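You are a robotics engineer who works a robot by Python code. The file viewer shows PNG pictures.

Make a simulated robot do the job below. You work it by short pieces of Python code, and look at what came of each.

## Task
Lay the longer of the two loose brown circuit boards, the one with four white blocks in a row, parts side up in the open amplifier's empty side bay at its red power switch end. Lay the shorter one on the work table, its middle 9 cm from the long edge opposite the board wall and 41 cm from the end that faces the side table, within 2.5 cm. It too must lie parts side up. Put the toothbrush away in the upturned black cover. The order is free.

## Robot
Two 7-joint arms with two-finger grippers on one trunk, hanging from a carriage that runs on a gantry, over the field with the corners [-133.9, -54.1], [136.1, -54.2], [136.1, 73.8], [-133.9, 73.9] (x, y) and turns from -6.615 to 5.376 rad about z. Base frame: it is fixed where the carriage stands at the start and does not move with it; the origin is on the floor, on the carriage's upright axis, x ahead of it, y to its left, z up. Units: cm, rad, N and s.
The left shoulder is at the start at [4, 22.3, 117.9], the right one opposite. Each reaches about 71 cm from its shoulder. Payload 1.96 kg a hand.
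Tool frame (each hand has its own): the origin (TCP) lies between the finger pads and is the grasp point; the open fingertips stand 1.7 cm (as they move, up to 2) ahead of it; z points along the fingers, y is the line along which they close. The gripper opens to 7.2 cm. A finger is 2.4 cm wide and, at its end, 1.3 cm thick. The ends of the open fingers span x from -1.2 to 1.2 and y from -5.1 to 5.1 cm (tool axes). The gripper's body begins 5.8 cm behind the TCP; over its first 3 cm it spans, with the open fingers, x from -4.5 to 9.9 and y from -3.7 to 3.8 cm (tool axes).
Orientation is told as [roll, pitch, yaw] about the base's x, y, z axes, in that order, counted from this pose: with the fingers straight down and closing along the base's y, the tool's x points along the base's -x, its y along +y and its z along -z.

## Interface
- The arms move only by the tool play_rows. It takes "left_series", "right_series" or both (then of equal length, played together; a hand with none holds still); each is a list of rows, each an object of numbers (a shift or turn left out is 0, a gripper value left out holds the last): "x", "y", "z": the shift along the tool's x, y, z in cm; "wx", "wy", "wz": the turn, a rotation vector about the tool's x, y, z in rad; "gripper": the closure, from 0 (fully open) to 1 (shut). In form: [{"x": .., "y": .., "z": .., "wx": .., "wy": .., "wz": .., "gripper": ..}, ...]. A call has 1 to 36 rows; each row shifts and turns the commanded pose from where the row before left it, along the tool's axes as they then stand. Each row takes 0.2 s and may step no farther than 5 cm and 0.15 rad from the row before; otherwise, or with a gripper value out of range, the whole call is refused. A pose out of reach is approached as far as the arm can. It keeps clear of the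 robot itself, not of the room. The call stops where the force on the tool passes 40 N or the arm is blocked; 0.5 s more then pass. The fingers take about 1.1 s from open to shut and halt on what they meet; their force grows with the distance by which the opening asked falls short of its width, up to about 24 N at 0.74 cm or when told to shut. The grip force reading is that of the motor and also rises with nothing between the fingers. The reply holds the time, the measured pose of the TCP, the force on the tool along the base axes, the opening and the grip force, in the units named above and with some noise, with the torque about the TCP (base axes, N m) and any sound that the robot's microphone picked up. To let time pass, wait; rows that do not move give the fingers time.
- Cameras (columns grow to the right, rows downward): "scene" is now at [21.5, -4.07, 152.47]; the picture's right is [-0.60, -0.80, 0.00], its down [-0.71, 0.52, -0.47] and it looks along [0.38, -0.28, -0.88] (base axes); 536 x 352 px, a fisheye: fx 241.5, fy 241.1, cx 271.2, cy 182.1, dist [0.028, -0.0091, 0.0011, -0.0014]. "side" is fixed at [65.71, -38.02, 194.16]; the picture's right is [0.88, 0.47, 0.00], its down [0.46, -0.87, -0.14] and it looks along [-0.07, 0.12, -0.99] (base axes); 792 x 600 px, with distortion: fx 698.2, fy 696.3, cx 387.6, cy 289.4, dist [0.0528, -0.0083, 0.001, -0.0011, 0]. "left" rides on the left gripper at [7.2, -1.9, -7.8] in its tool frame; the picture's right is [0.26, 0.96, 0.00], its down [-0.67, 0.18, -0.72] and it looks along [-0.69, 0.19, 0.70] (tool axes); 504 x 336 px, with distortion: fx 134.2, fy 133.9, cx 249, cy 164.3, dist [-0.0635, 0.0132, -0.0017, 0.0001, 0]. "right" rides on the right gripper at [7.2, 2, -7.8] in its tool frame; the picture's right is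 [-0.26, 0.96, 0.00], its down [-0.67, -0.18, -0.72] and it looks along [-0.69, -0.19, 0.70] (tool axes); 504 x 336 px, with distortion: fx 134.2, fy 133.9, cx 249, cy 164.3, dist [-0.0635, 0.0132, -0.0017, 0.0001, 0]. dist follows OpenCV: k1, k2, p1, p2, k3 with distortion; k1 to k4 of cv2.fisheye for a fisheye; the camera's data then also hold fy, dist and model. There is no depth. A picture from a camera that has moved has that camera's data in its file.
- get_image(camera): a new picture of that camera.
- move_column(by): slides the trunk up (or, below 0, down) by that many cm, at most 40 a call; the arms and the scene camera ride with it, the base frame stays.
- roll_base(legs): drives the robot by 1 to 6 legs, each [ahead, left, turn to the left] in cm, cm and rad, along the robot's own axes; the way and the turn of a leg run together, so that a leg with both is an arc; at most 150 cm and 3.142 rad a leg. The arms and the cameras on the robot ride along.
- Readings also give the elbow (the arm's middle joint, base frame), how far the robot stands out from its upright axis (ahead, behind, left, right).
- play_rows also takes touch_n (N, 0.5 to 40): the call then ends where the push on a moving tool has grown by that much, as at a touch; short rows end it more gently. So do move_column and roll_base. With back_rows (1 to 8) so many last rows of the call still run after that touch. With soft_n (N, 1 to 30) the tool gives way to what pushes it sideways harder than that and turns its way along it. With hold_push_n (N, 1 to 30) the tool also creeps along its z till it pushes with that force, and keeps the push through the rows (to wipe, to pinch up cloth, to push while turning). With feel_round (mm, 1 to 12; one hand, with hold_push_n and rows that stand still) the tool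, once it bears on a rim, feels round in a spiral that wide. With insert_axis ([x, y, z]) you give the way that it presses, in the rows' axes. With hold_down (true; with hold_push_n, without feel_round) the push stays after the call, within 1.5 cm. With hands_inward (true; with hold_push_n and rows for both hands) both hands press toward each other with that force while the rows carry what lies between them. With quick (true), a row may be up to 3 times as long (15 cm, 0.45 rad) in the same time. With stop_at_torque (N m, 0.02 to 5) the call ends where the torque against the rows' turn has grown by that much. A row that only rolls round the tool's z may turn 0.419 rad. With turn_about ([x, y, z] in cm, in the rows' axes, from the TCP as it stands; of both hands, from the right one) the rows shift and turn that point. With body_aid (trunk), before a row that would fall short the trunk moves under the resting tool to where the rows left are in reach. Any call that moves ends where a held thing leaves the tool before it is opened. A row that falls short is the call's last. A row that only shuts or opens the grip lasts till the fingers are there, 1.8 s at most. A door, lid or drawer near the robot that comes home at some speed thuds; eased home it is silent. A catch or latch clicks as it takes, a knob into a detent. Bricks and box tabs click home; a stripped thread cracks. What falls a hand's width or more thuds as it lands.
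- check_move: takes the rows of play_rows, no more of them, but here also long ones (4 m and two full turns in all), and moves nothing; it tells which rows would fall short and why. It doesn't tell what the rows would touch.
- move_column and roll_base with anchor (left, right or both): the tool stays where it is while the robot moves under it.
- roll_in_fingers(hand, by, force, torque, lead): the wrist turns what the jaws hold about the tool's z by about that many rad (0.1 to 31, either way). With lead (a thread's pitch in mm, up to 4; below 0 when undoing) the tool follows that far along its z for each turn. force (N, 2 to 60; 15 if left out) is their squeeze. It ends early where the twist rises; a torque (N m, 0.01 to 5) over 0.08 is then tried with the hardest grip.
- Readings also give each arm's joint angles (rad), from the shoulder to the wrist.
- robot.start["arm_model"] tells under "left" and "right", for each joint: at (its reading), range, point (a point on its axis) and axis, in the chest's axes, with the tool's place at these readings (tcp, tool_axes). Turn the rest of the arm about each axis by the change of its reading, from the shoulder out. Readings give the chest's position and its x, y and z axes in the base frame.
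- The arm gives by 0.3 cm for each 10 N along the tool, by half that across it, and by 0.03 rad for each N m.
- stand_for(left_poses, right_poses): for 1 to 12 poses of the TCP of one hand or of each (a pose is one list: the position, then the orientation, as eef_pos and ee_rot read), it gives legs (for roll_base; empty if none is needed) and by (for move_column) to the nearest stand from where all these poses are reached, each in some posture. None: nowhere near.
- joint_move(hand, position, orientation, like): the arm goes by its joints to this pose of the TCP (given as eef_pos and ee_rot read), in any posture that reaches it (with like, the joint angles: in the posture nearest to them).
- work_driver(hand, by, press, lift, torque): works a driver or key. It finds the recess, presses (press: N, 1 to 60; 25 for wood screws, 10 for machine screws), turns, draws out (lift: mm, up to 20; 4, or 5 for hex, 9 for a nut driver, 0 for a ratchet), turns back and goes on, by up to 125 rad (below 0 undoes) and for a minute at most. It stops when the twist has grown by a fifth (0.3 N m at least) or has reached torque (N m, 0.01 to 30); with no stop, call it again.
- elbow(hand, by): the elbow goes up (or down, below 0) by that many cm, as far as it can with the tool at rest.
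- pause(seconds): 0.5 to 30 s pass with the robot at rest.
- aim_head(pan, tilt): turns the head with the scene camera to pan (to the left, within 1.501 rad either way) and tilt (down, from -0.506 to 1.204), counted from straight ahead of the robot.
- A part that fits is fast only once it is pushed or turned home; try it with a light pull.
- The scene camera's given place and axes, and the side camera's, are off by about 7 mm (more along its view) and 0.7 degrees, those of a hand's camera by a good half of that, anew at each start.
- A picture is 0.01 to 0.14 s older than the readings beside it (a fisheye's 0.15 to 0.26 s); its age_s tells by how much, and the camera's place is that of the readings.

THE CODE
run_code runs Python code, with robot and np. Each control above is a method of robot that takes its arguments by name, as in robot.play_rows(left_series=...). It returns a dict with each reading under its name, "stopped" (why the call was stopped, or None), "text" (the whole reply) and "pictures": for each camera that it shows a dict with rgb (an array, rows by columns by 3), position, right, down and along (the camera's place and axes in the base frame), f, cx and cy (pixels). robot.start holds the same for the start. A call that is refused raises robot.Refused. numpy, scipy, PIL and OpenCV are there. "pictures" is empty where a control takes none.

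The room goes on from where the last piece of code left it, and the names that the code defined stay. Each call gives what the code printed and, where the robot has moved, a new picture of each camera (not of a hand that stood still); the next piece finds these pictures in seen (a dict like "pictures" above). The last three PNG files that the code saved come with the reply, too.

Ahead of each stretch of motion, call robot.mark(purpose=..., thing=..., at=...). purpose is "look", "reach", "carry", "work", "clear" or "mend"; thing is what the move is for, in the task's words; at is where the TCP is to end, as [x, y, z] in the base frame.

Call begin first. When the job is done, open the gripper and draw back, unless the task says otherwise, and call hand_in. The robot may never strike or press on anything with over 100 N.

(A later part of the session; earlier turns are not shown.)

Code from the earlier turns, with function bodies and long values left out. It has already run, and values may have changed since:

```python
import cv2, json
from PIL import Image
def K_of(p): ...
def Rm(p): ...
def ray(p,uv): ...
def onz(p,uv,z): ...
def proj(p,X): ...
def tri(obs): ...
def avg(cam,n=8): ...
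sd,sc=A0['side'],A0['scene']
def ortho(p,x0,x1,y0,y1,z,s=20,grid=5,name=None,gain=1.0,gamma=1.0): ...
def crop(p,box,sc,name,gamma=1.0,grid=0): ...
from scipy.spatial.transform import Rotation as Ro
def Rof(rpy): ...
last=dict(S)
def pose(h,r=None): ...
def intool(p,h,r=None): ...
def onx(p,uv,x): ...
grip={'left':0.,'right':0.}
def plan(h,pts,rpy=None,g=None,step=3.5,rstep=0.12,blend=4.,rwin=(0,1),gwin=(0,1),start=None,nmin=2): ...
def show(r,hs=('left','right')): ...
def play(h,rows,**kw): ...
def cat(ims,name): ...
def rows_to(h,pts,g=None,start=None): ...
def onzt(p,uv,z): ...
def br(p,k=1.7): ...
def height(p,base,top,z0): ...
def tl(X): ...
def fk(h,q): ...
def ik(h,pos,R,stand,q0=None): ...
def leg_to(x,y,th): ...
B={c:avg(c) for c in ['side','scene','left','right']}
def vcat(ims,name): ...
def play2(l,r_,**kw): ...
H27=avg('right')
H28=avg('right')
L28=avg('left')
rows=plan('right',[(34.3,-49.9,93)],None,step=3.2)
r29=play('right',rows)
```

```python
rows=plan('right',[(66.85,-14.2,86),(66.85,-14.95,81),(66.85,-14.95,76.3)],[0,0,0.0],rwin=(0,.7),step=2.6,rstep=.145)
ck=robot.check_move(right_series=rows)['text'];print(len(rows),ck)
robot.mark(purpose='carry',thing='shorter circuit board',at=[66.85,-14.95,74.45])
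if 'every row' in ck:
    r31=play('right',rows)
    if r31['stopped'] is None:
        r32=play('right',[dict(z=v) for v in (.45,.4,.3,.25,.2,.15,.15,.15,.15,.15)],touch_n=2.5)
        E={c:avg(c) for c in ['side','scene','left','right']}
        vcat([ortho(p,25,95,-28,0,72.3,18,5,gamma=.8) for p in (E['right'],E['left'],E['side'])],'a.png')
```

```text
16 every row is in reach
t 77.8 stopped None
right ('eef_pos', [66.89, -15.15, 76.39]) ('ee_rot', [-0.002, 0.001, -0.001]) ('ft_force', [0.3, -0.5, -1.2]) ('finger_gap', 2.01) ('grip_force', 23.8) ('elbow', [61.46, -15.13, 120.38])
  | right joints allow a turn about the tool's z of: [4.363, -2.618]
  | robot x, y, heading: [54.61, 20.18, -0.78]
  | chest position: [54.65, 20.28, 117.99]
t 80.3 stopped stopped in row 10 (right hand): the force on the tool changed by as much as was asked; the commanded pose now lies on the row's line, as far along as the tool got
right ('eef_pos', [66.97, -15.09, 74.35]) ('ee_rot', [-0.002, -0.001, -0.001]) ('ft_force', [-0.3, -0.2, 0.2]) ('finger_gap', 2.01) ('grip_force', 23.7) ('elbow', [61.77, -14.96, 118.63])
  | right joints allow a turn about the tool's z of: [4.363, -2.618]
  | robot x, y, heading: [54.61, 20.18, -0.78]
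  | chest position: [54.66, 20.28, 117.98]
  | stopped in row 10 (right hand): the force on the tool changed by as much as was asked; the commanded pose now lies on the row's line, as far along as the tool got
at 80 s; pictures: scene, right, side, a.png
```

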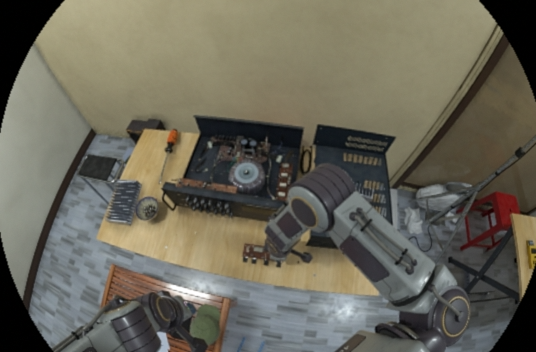

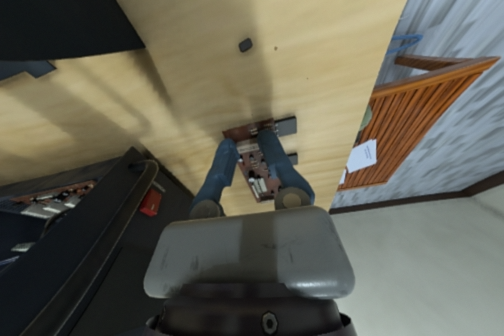

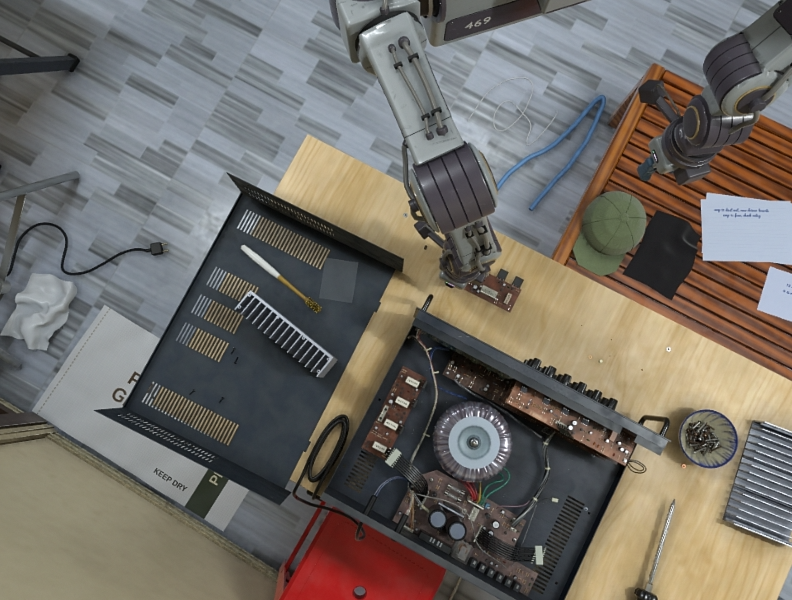

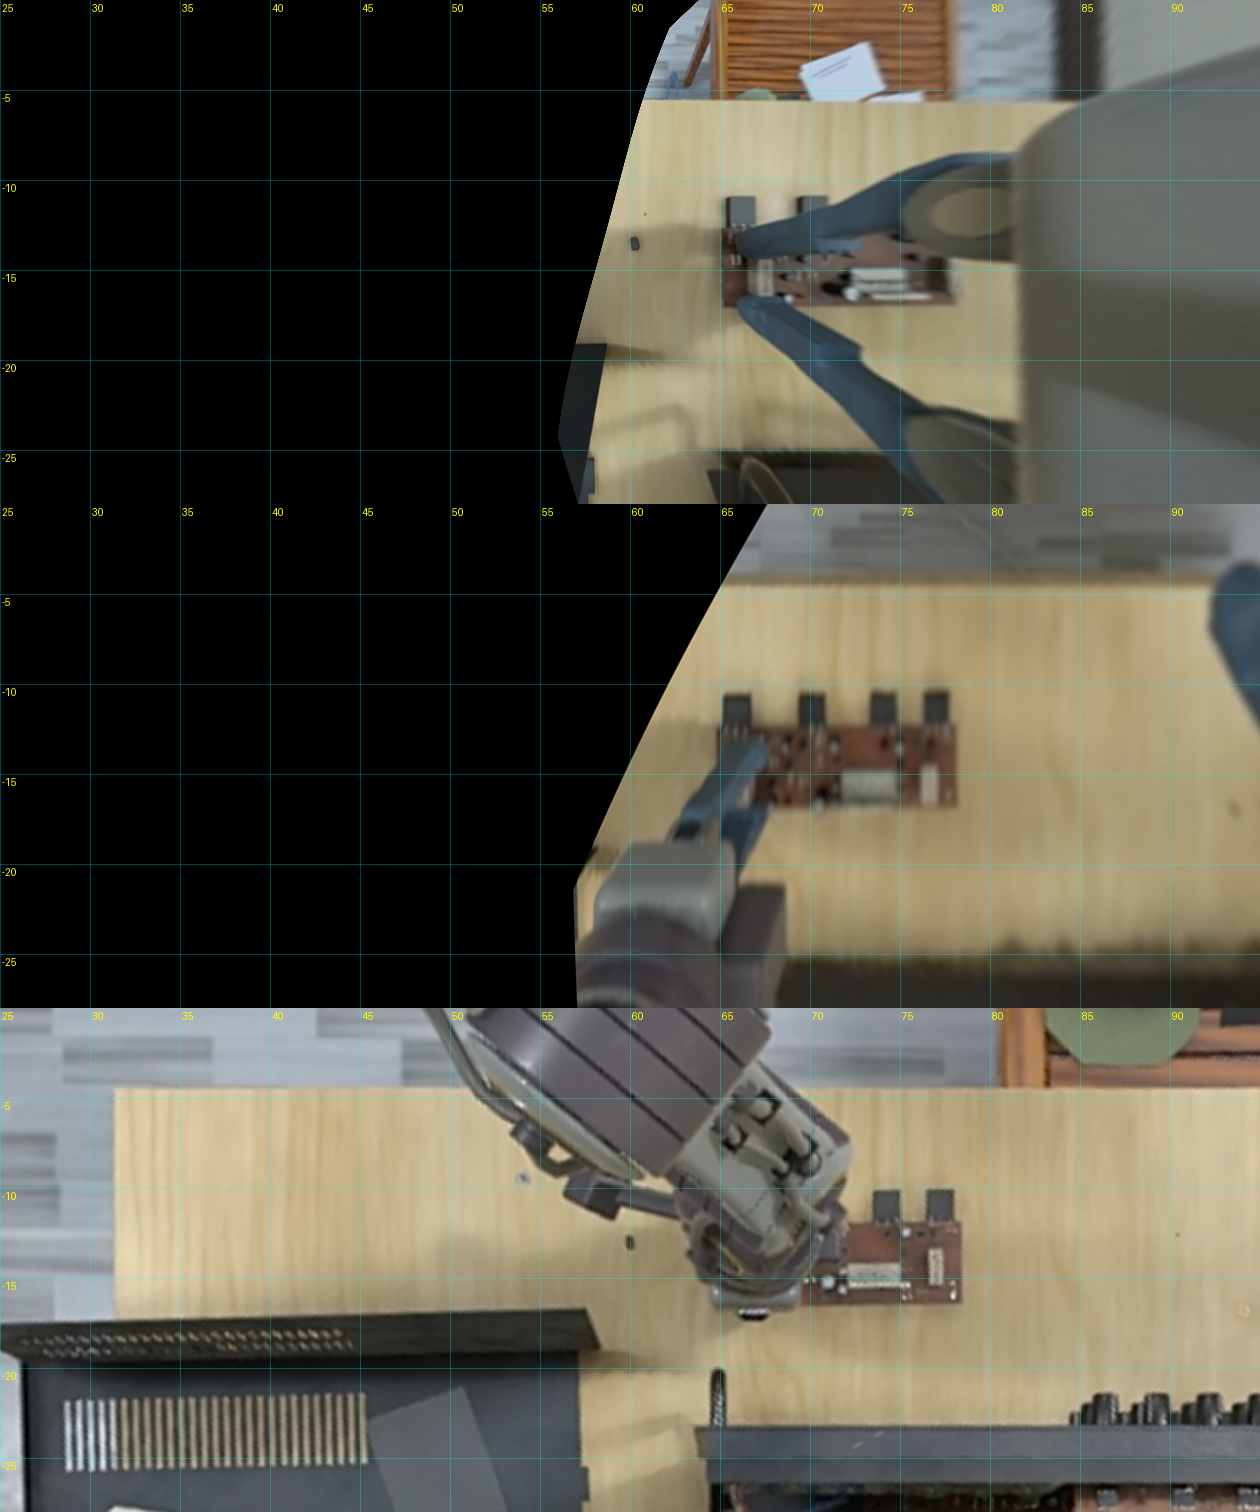

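```python
robot.mark(purpose='clear',thing='shorter circuit board',at=[60,-7,98])
r33=play('right',[dict(gripper=.58,z=-.15)])
if r33['right_finger_gap']>2.6:
    rows=plan('right',[(66.9,-14.6,90),(60,-7,98)],None,g=0,gwin=(.25,.8),step=3.5,blend=6)
    n=len(rows);ll=[dict(gripper=float(grip['left']*max(0,1-(i+1)/(n-2)))) for i in range(n)]
    r34=play2(ll,rows)
F=avg('side')
ortho(F,22,112,-66,0,72.3,15,5,name='a.png',gamma=.8)
d=np.abs(F['rgb'].astype(float)-sd['rgb']).max(2)
Image.fromarray(np.clip(d*4,0,255).astype('u1')).resize((1188,900)).save('b.png')
```

```text
t 81.0 stopped None
right ('eef_pos', [66.9, -15.09, 74.5]) ('ee_rot', [-0.002, -0.001, -0.001]) ('ft_force', [-0.6, -0.2, -0.8]) ('finger_gap', 2.97) ('grip_force', 0.1) ('elbow', [61.53, -15.43, 118.66])
  | right joints allow a turn about the tool's z of: [4.363, -2.618]
  | robot x, y, heading: [54.61, 20.18, -0.78]
  | chest position: [54.66, 20.28, 117.99]
11 right hand would fall short: row 10, 11 (row 10: joint 4 at its end (1 is at the shoulder); short by 1.2 cm and 0.0 rad; the last pose is in reach with the trunk moved by 5.0 cm; with body_aid the robot looks for a place from which the rows are in reach)
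at 81 s; pictures: scene, right, side, a.png, b.png
```

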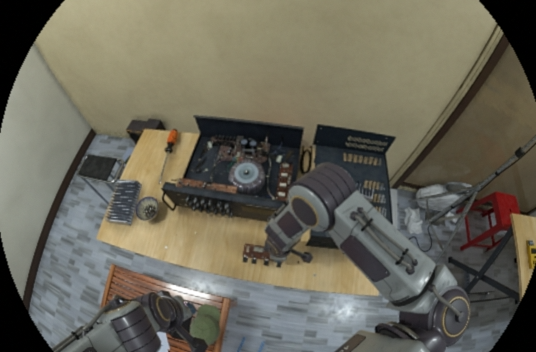

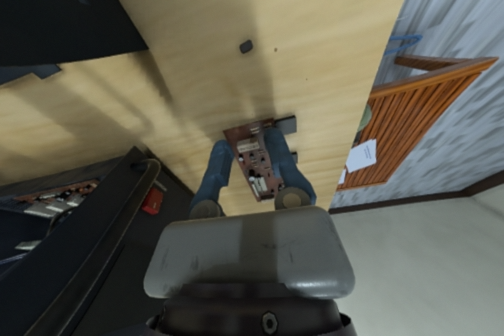

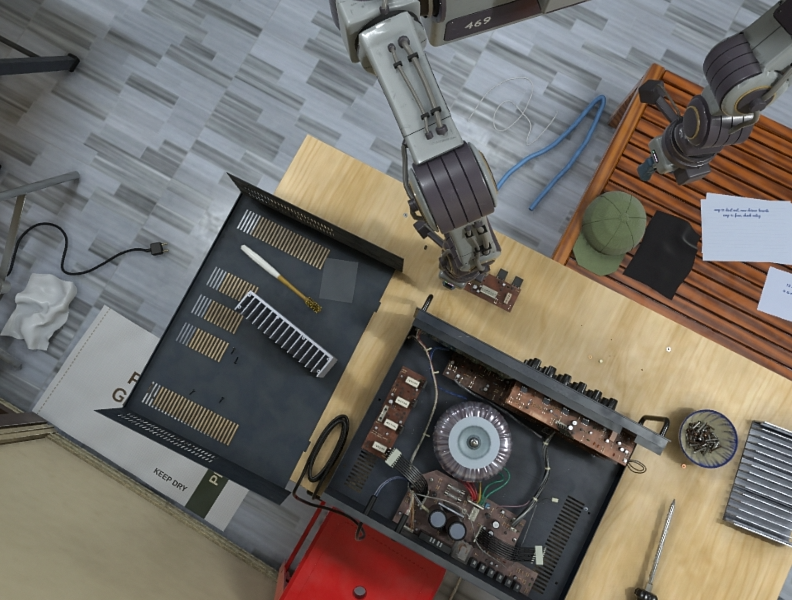

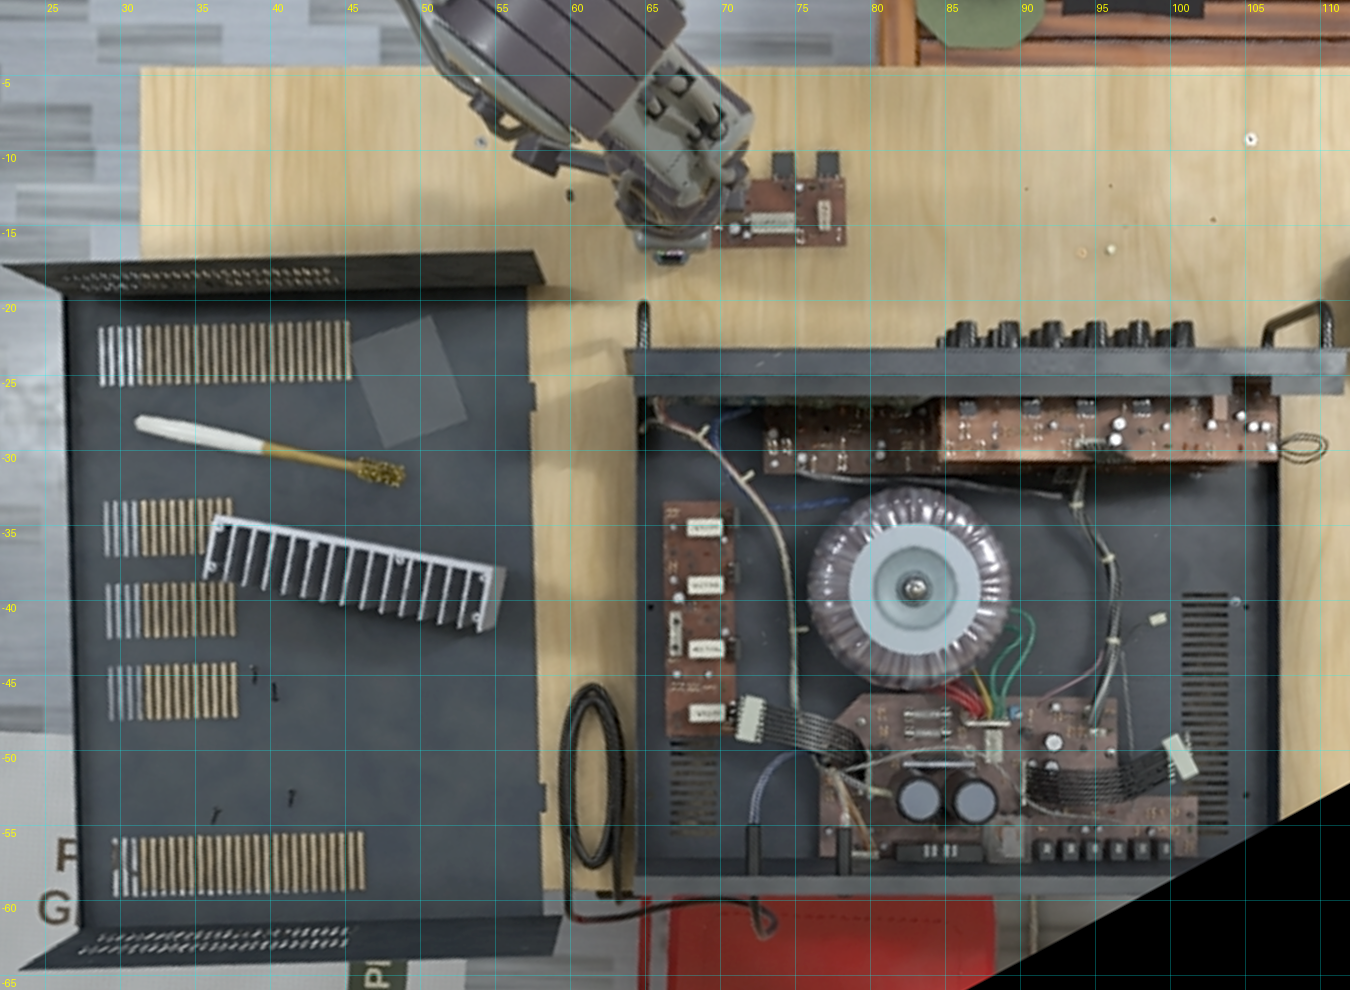

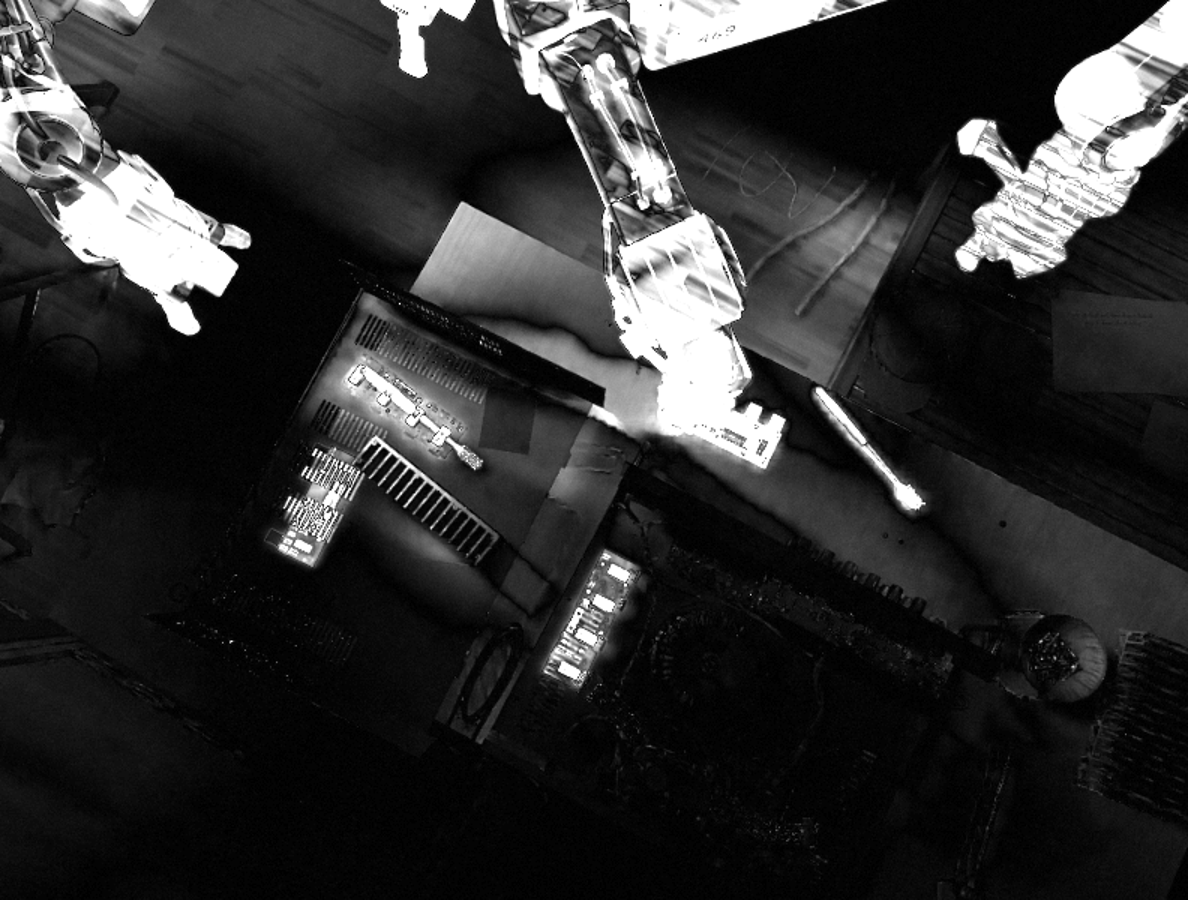

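```python
robot.mark(purpose='clear',thing='shorter circuit board',at=[64,-10,96])
rows=plan('right',[(66.9,-14.6,89),(64,-10,96)],None,g=0,gwin=(.25,.8),step=3.5,blend=6)
n=len(rows);ll=[dict(gripper=float(grip['left']*max(0,1-(i+1)/(n-2)))) for i in range(n)]
r34=play2(ll,rows)
F=avg('side')
ortho(F,22,92,-66,0,72.2,17,5,name='a.png',gamma=.8)
g=lambda p:cv2.cvtColor(p['rgb'],cv2.COLOR_RGB2GRAY).astype('f4')
for nm,p in(('after long board',B['side']),('end',F)):
    print(nm,[np.round(np.array(cv2.phaseCorrelate(g(sd)[y:y+32,x:x+32].copy(),g(p)[y:y+32,x:x+32].copy())[0])*.16,2) for x,y in((248,300),(302,345))])
```

```text
9 every row is in reach
t 83.3 stopped None
left ('eef_pos', [85.46, 7.67, 97.98]) ('ee_rot', [0.003, 0.001, -0.791]) ('ft_force', [0.1, 0.5, -0.3]) ('finger_gap', 7.21) ('grip_force', 0.1) ('elbow', [89.79, 23.6, 135.69])
right ('eef_pos', [63.97, -9.95, 95.99]) ('ee_rot', [-0.002, -0.003, -0.002]) ('ft_force', [-0.4, -0.1, 0.0]) ('finger_gap', 7.19) ('grip_force', 0.1) ('elbow', [53.86, -9.23, 138.71])
  | left joints allow a turn about the tool's z of: [3.316, -2.793]
  | right joints allow a turn about the tool's z of: [3.491, -2.443]
  | robot x, y, heading: [54.61, 20.18, -0.78]
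  | chest position: [54.65, 20.28, 117.99]
after long board [array([-0.02,  0.  ]), array([ 0.02, -0.  ])]
end [array([-0.02,  0.  ]), array([0.01, 0.  ])]
at 83 s; pictures: scene, right, left, side, a.png
```

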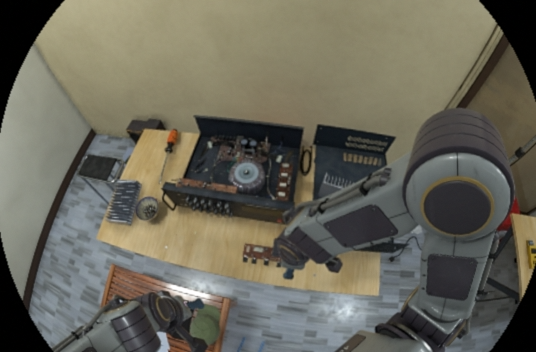

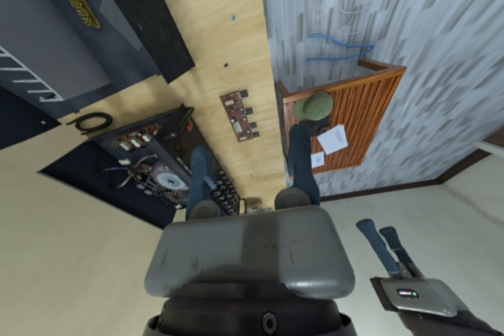

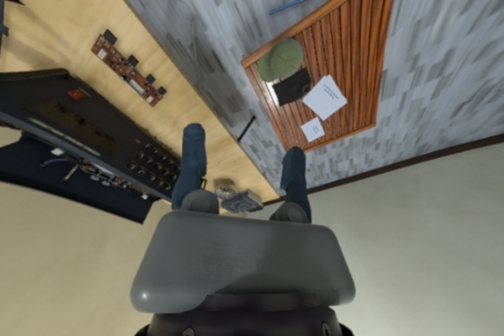

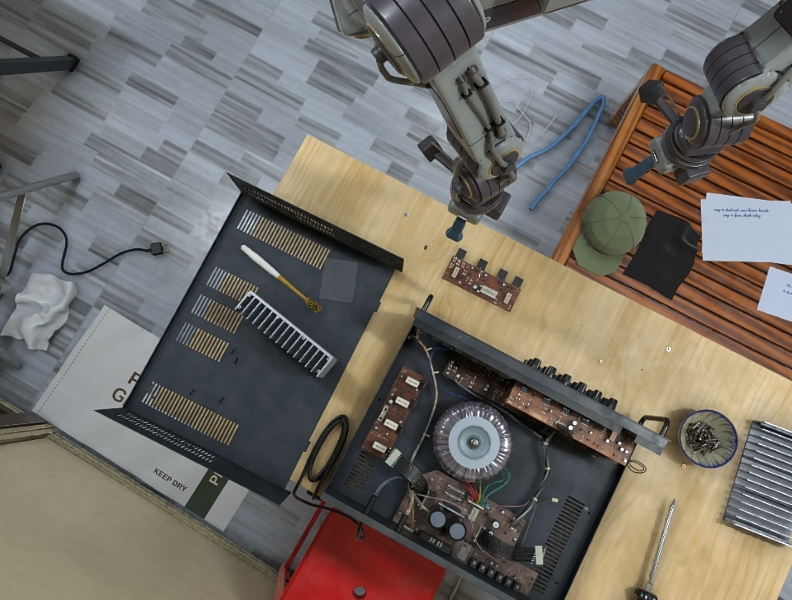

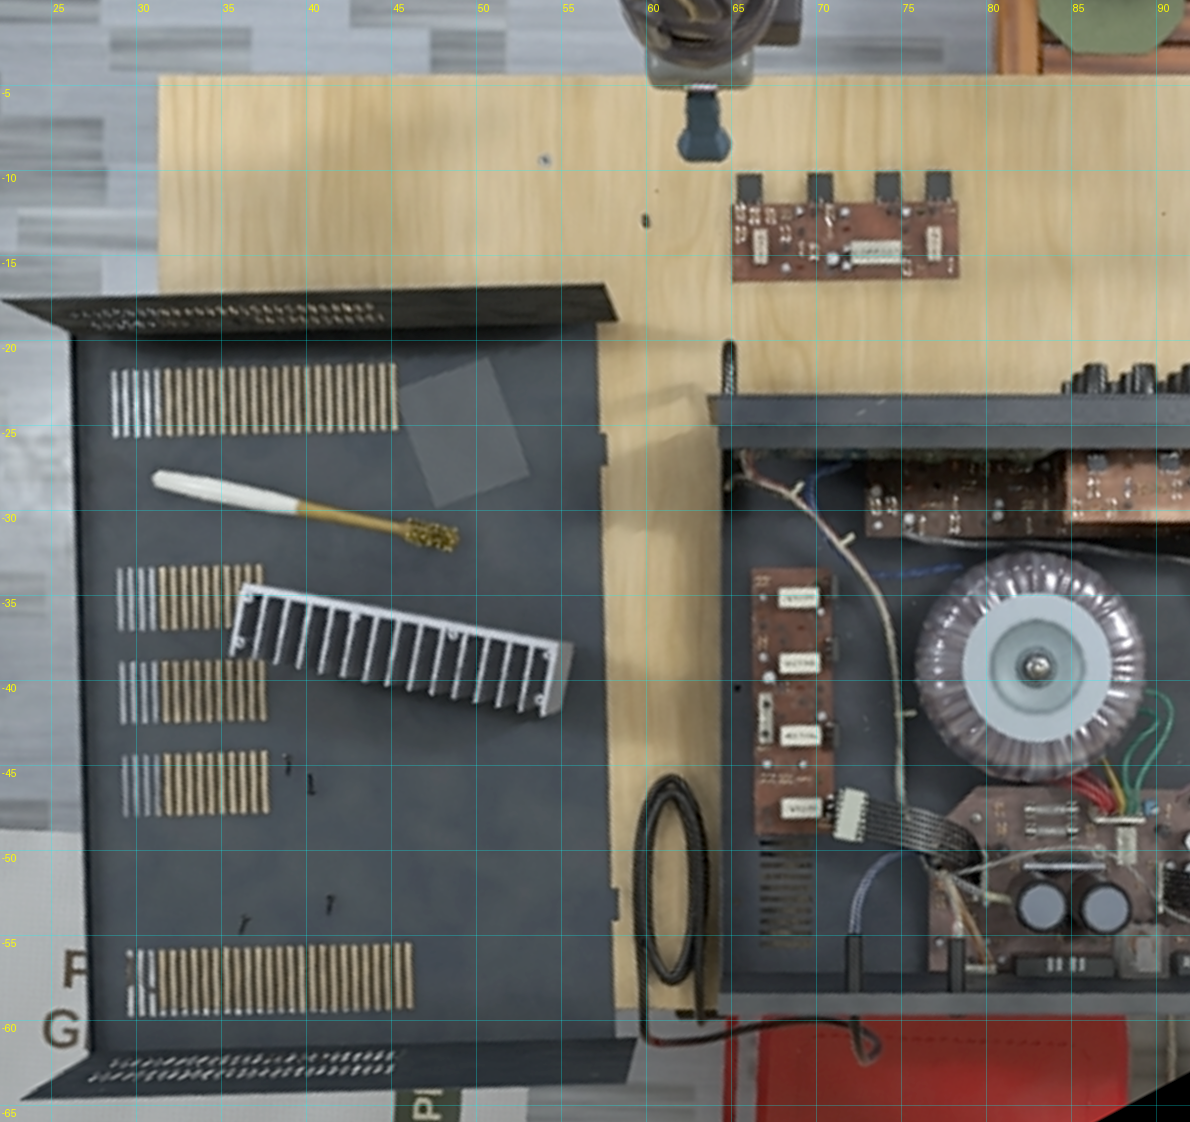

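Request:
hand_in()

```text
Handed in.
```

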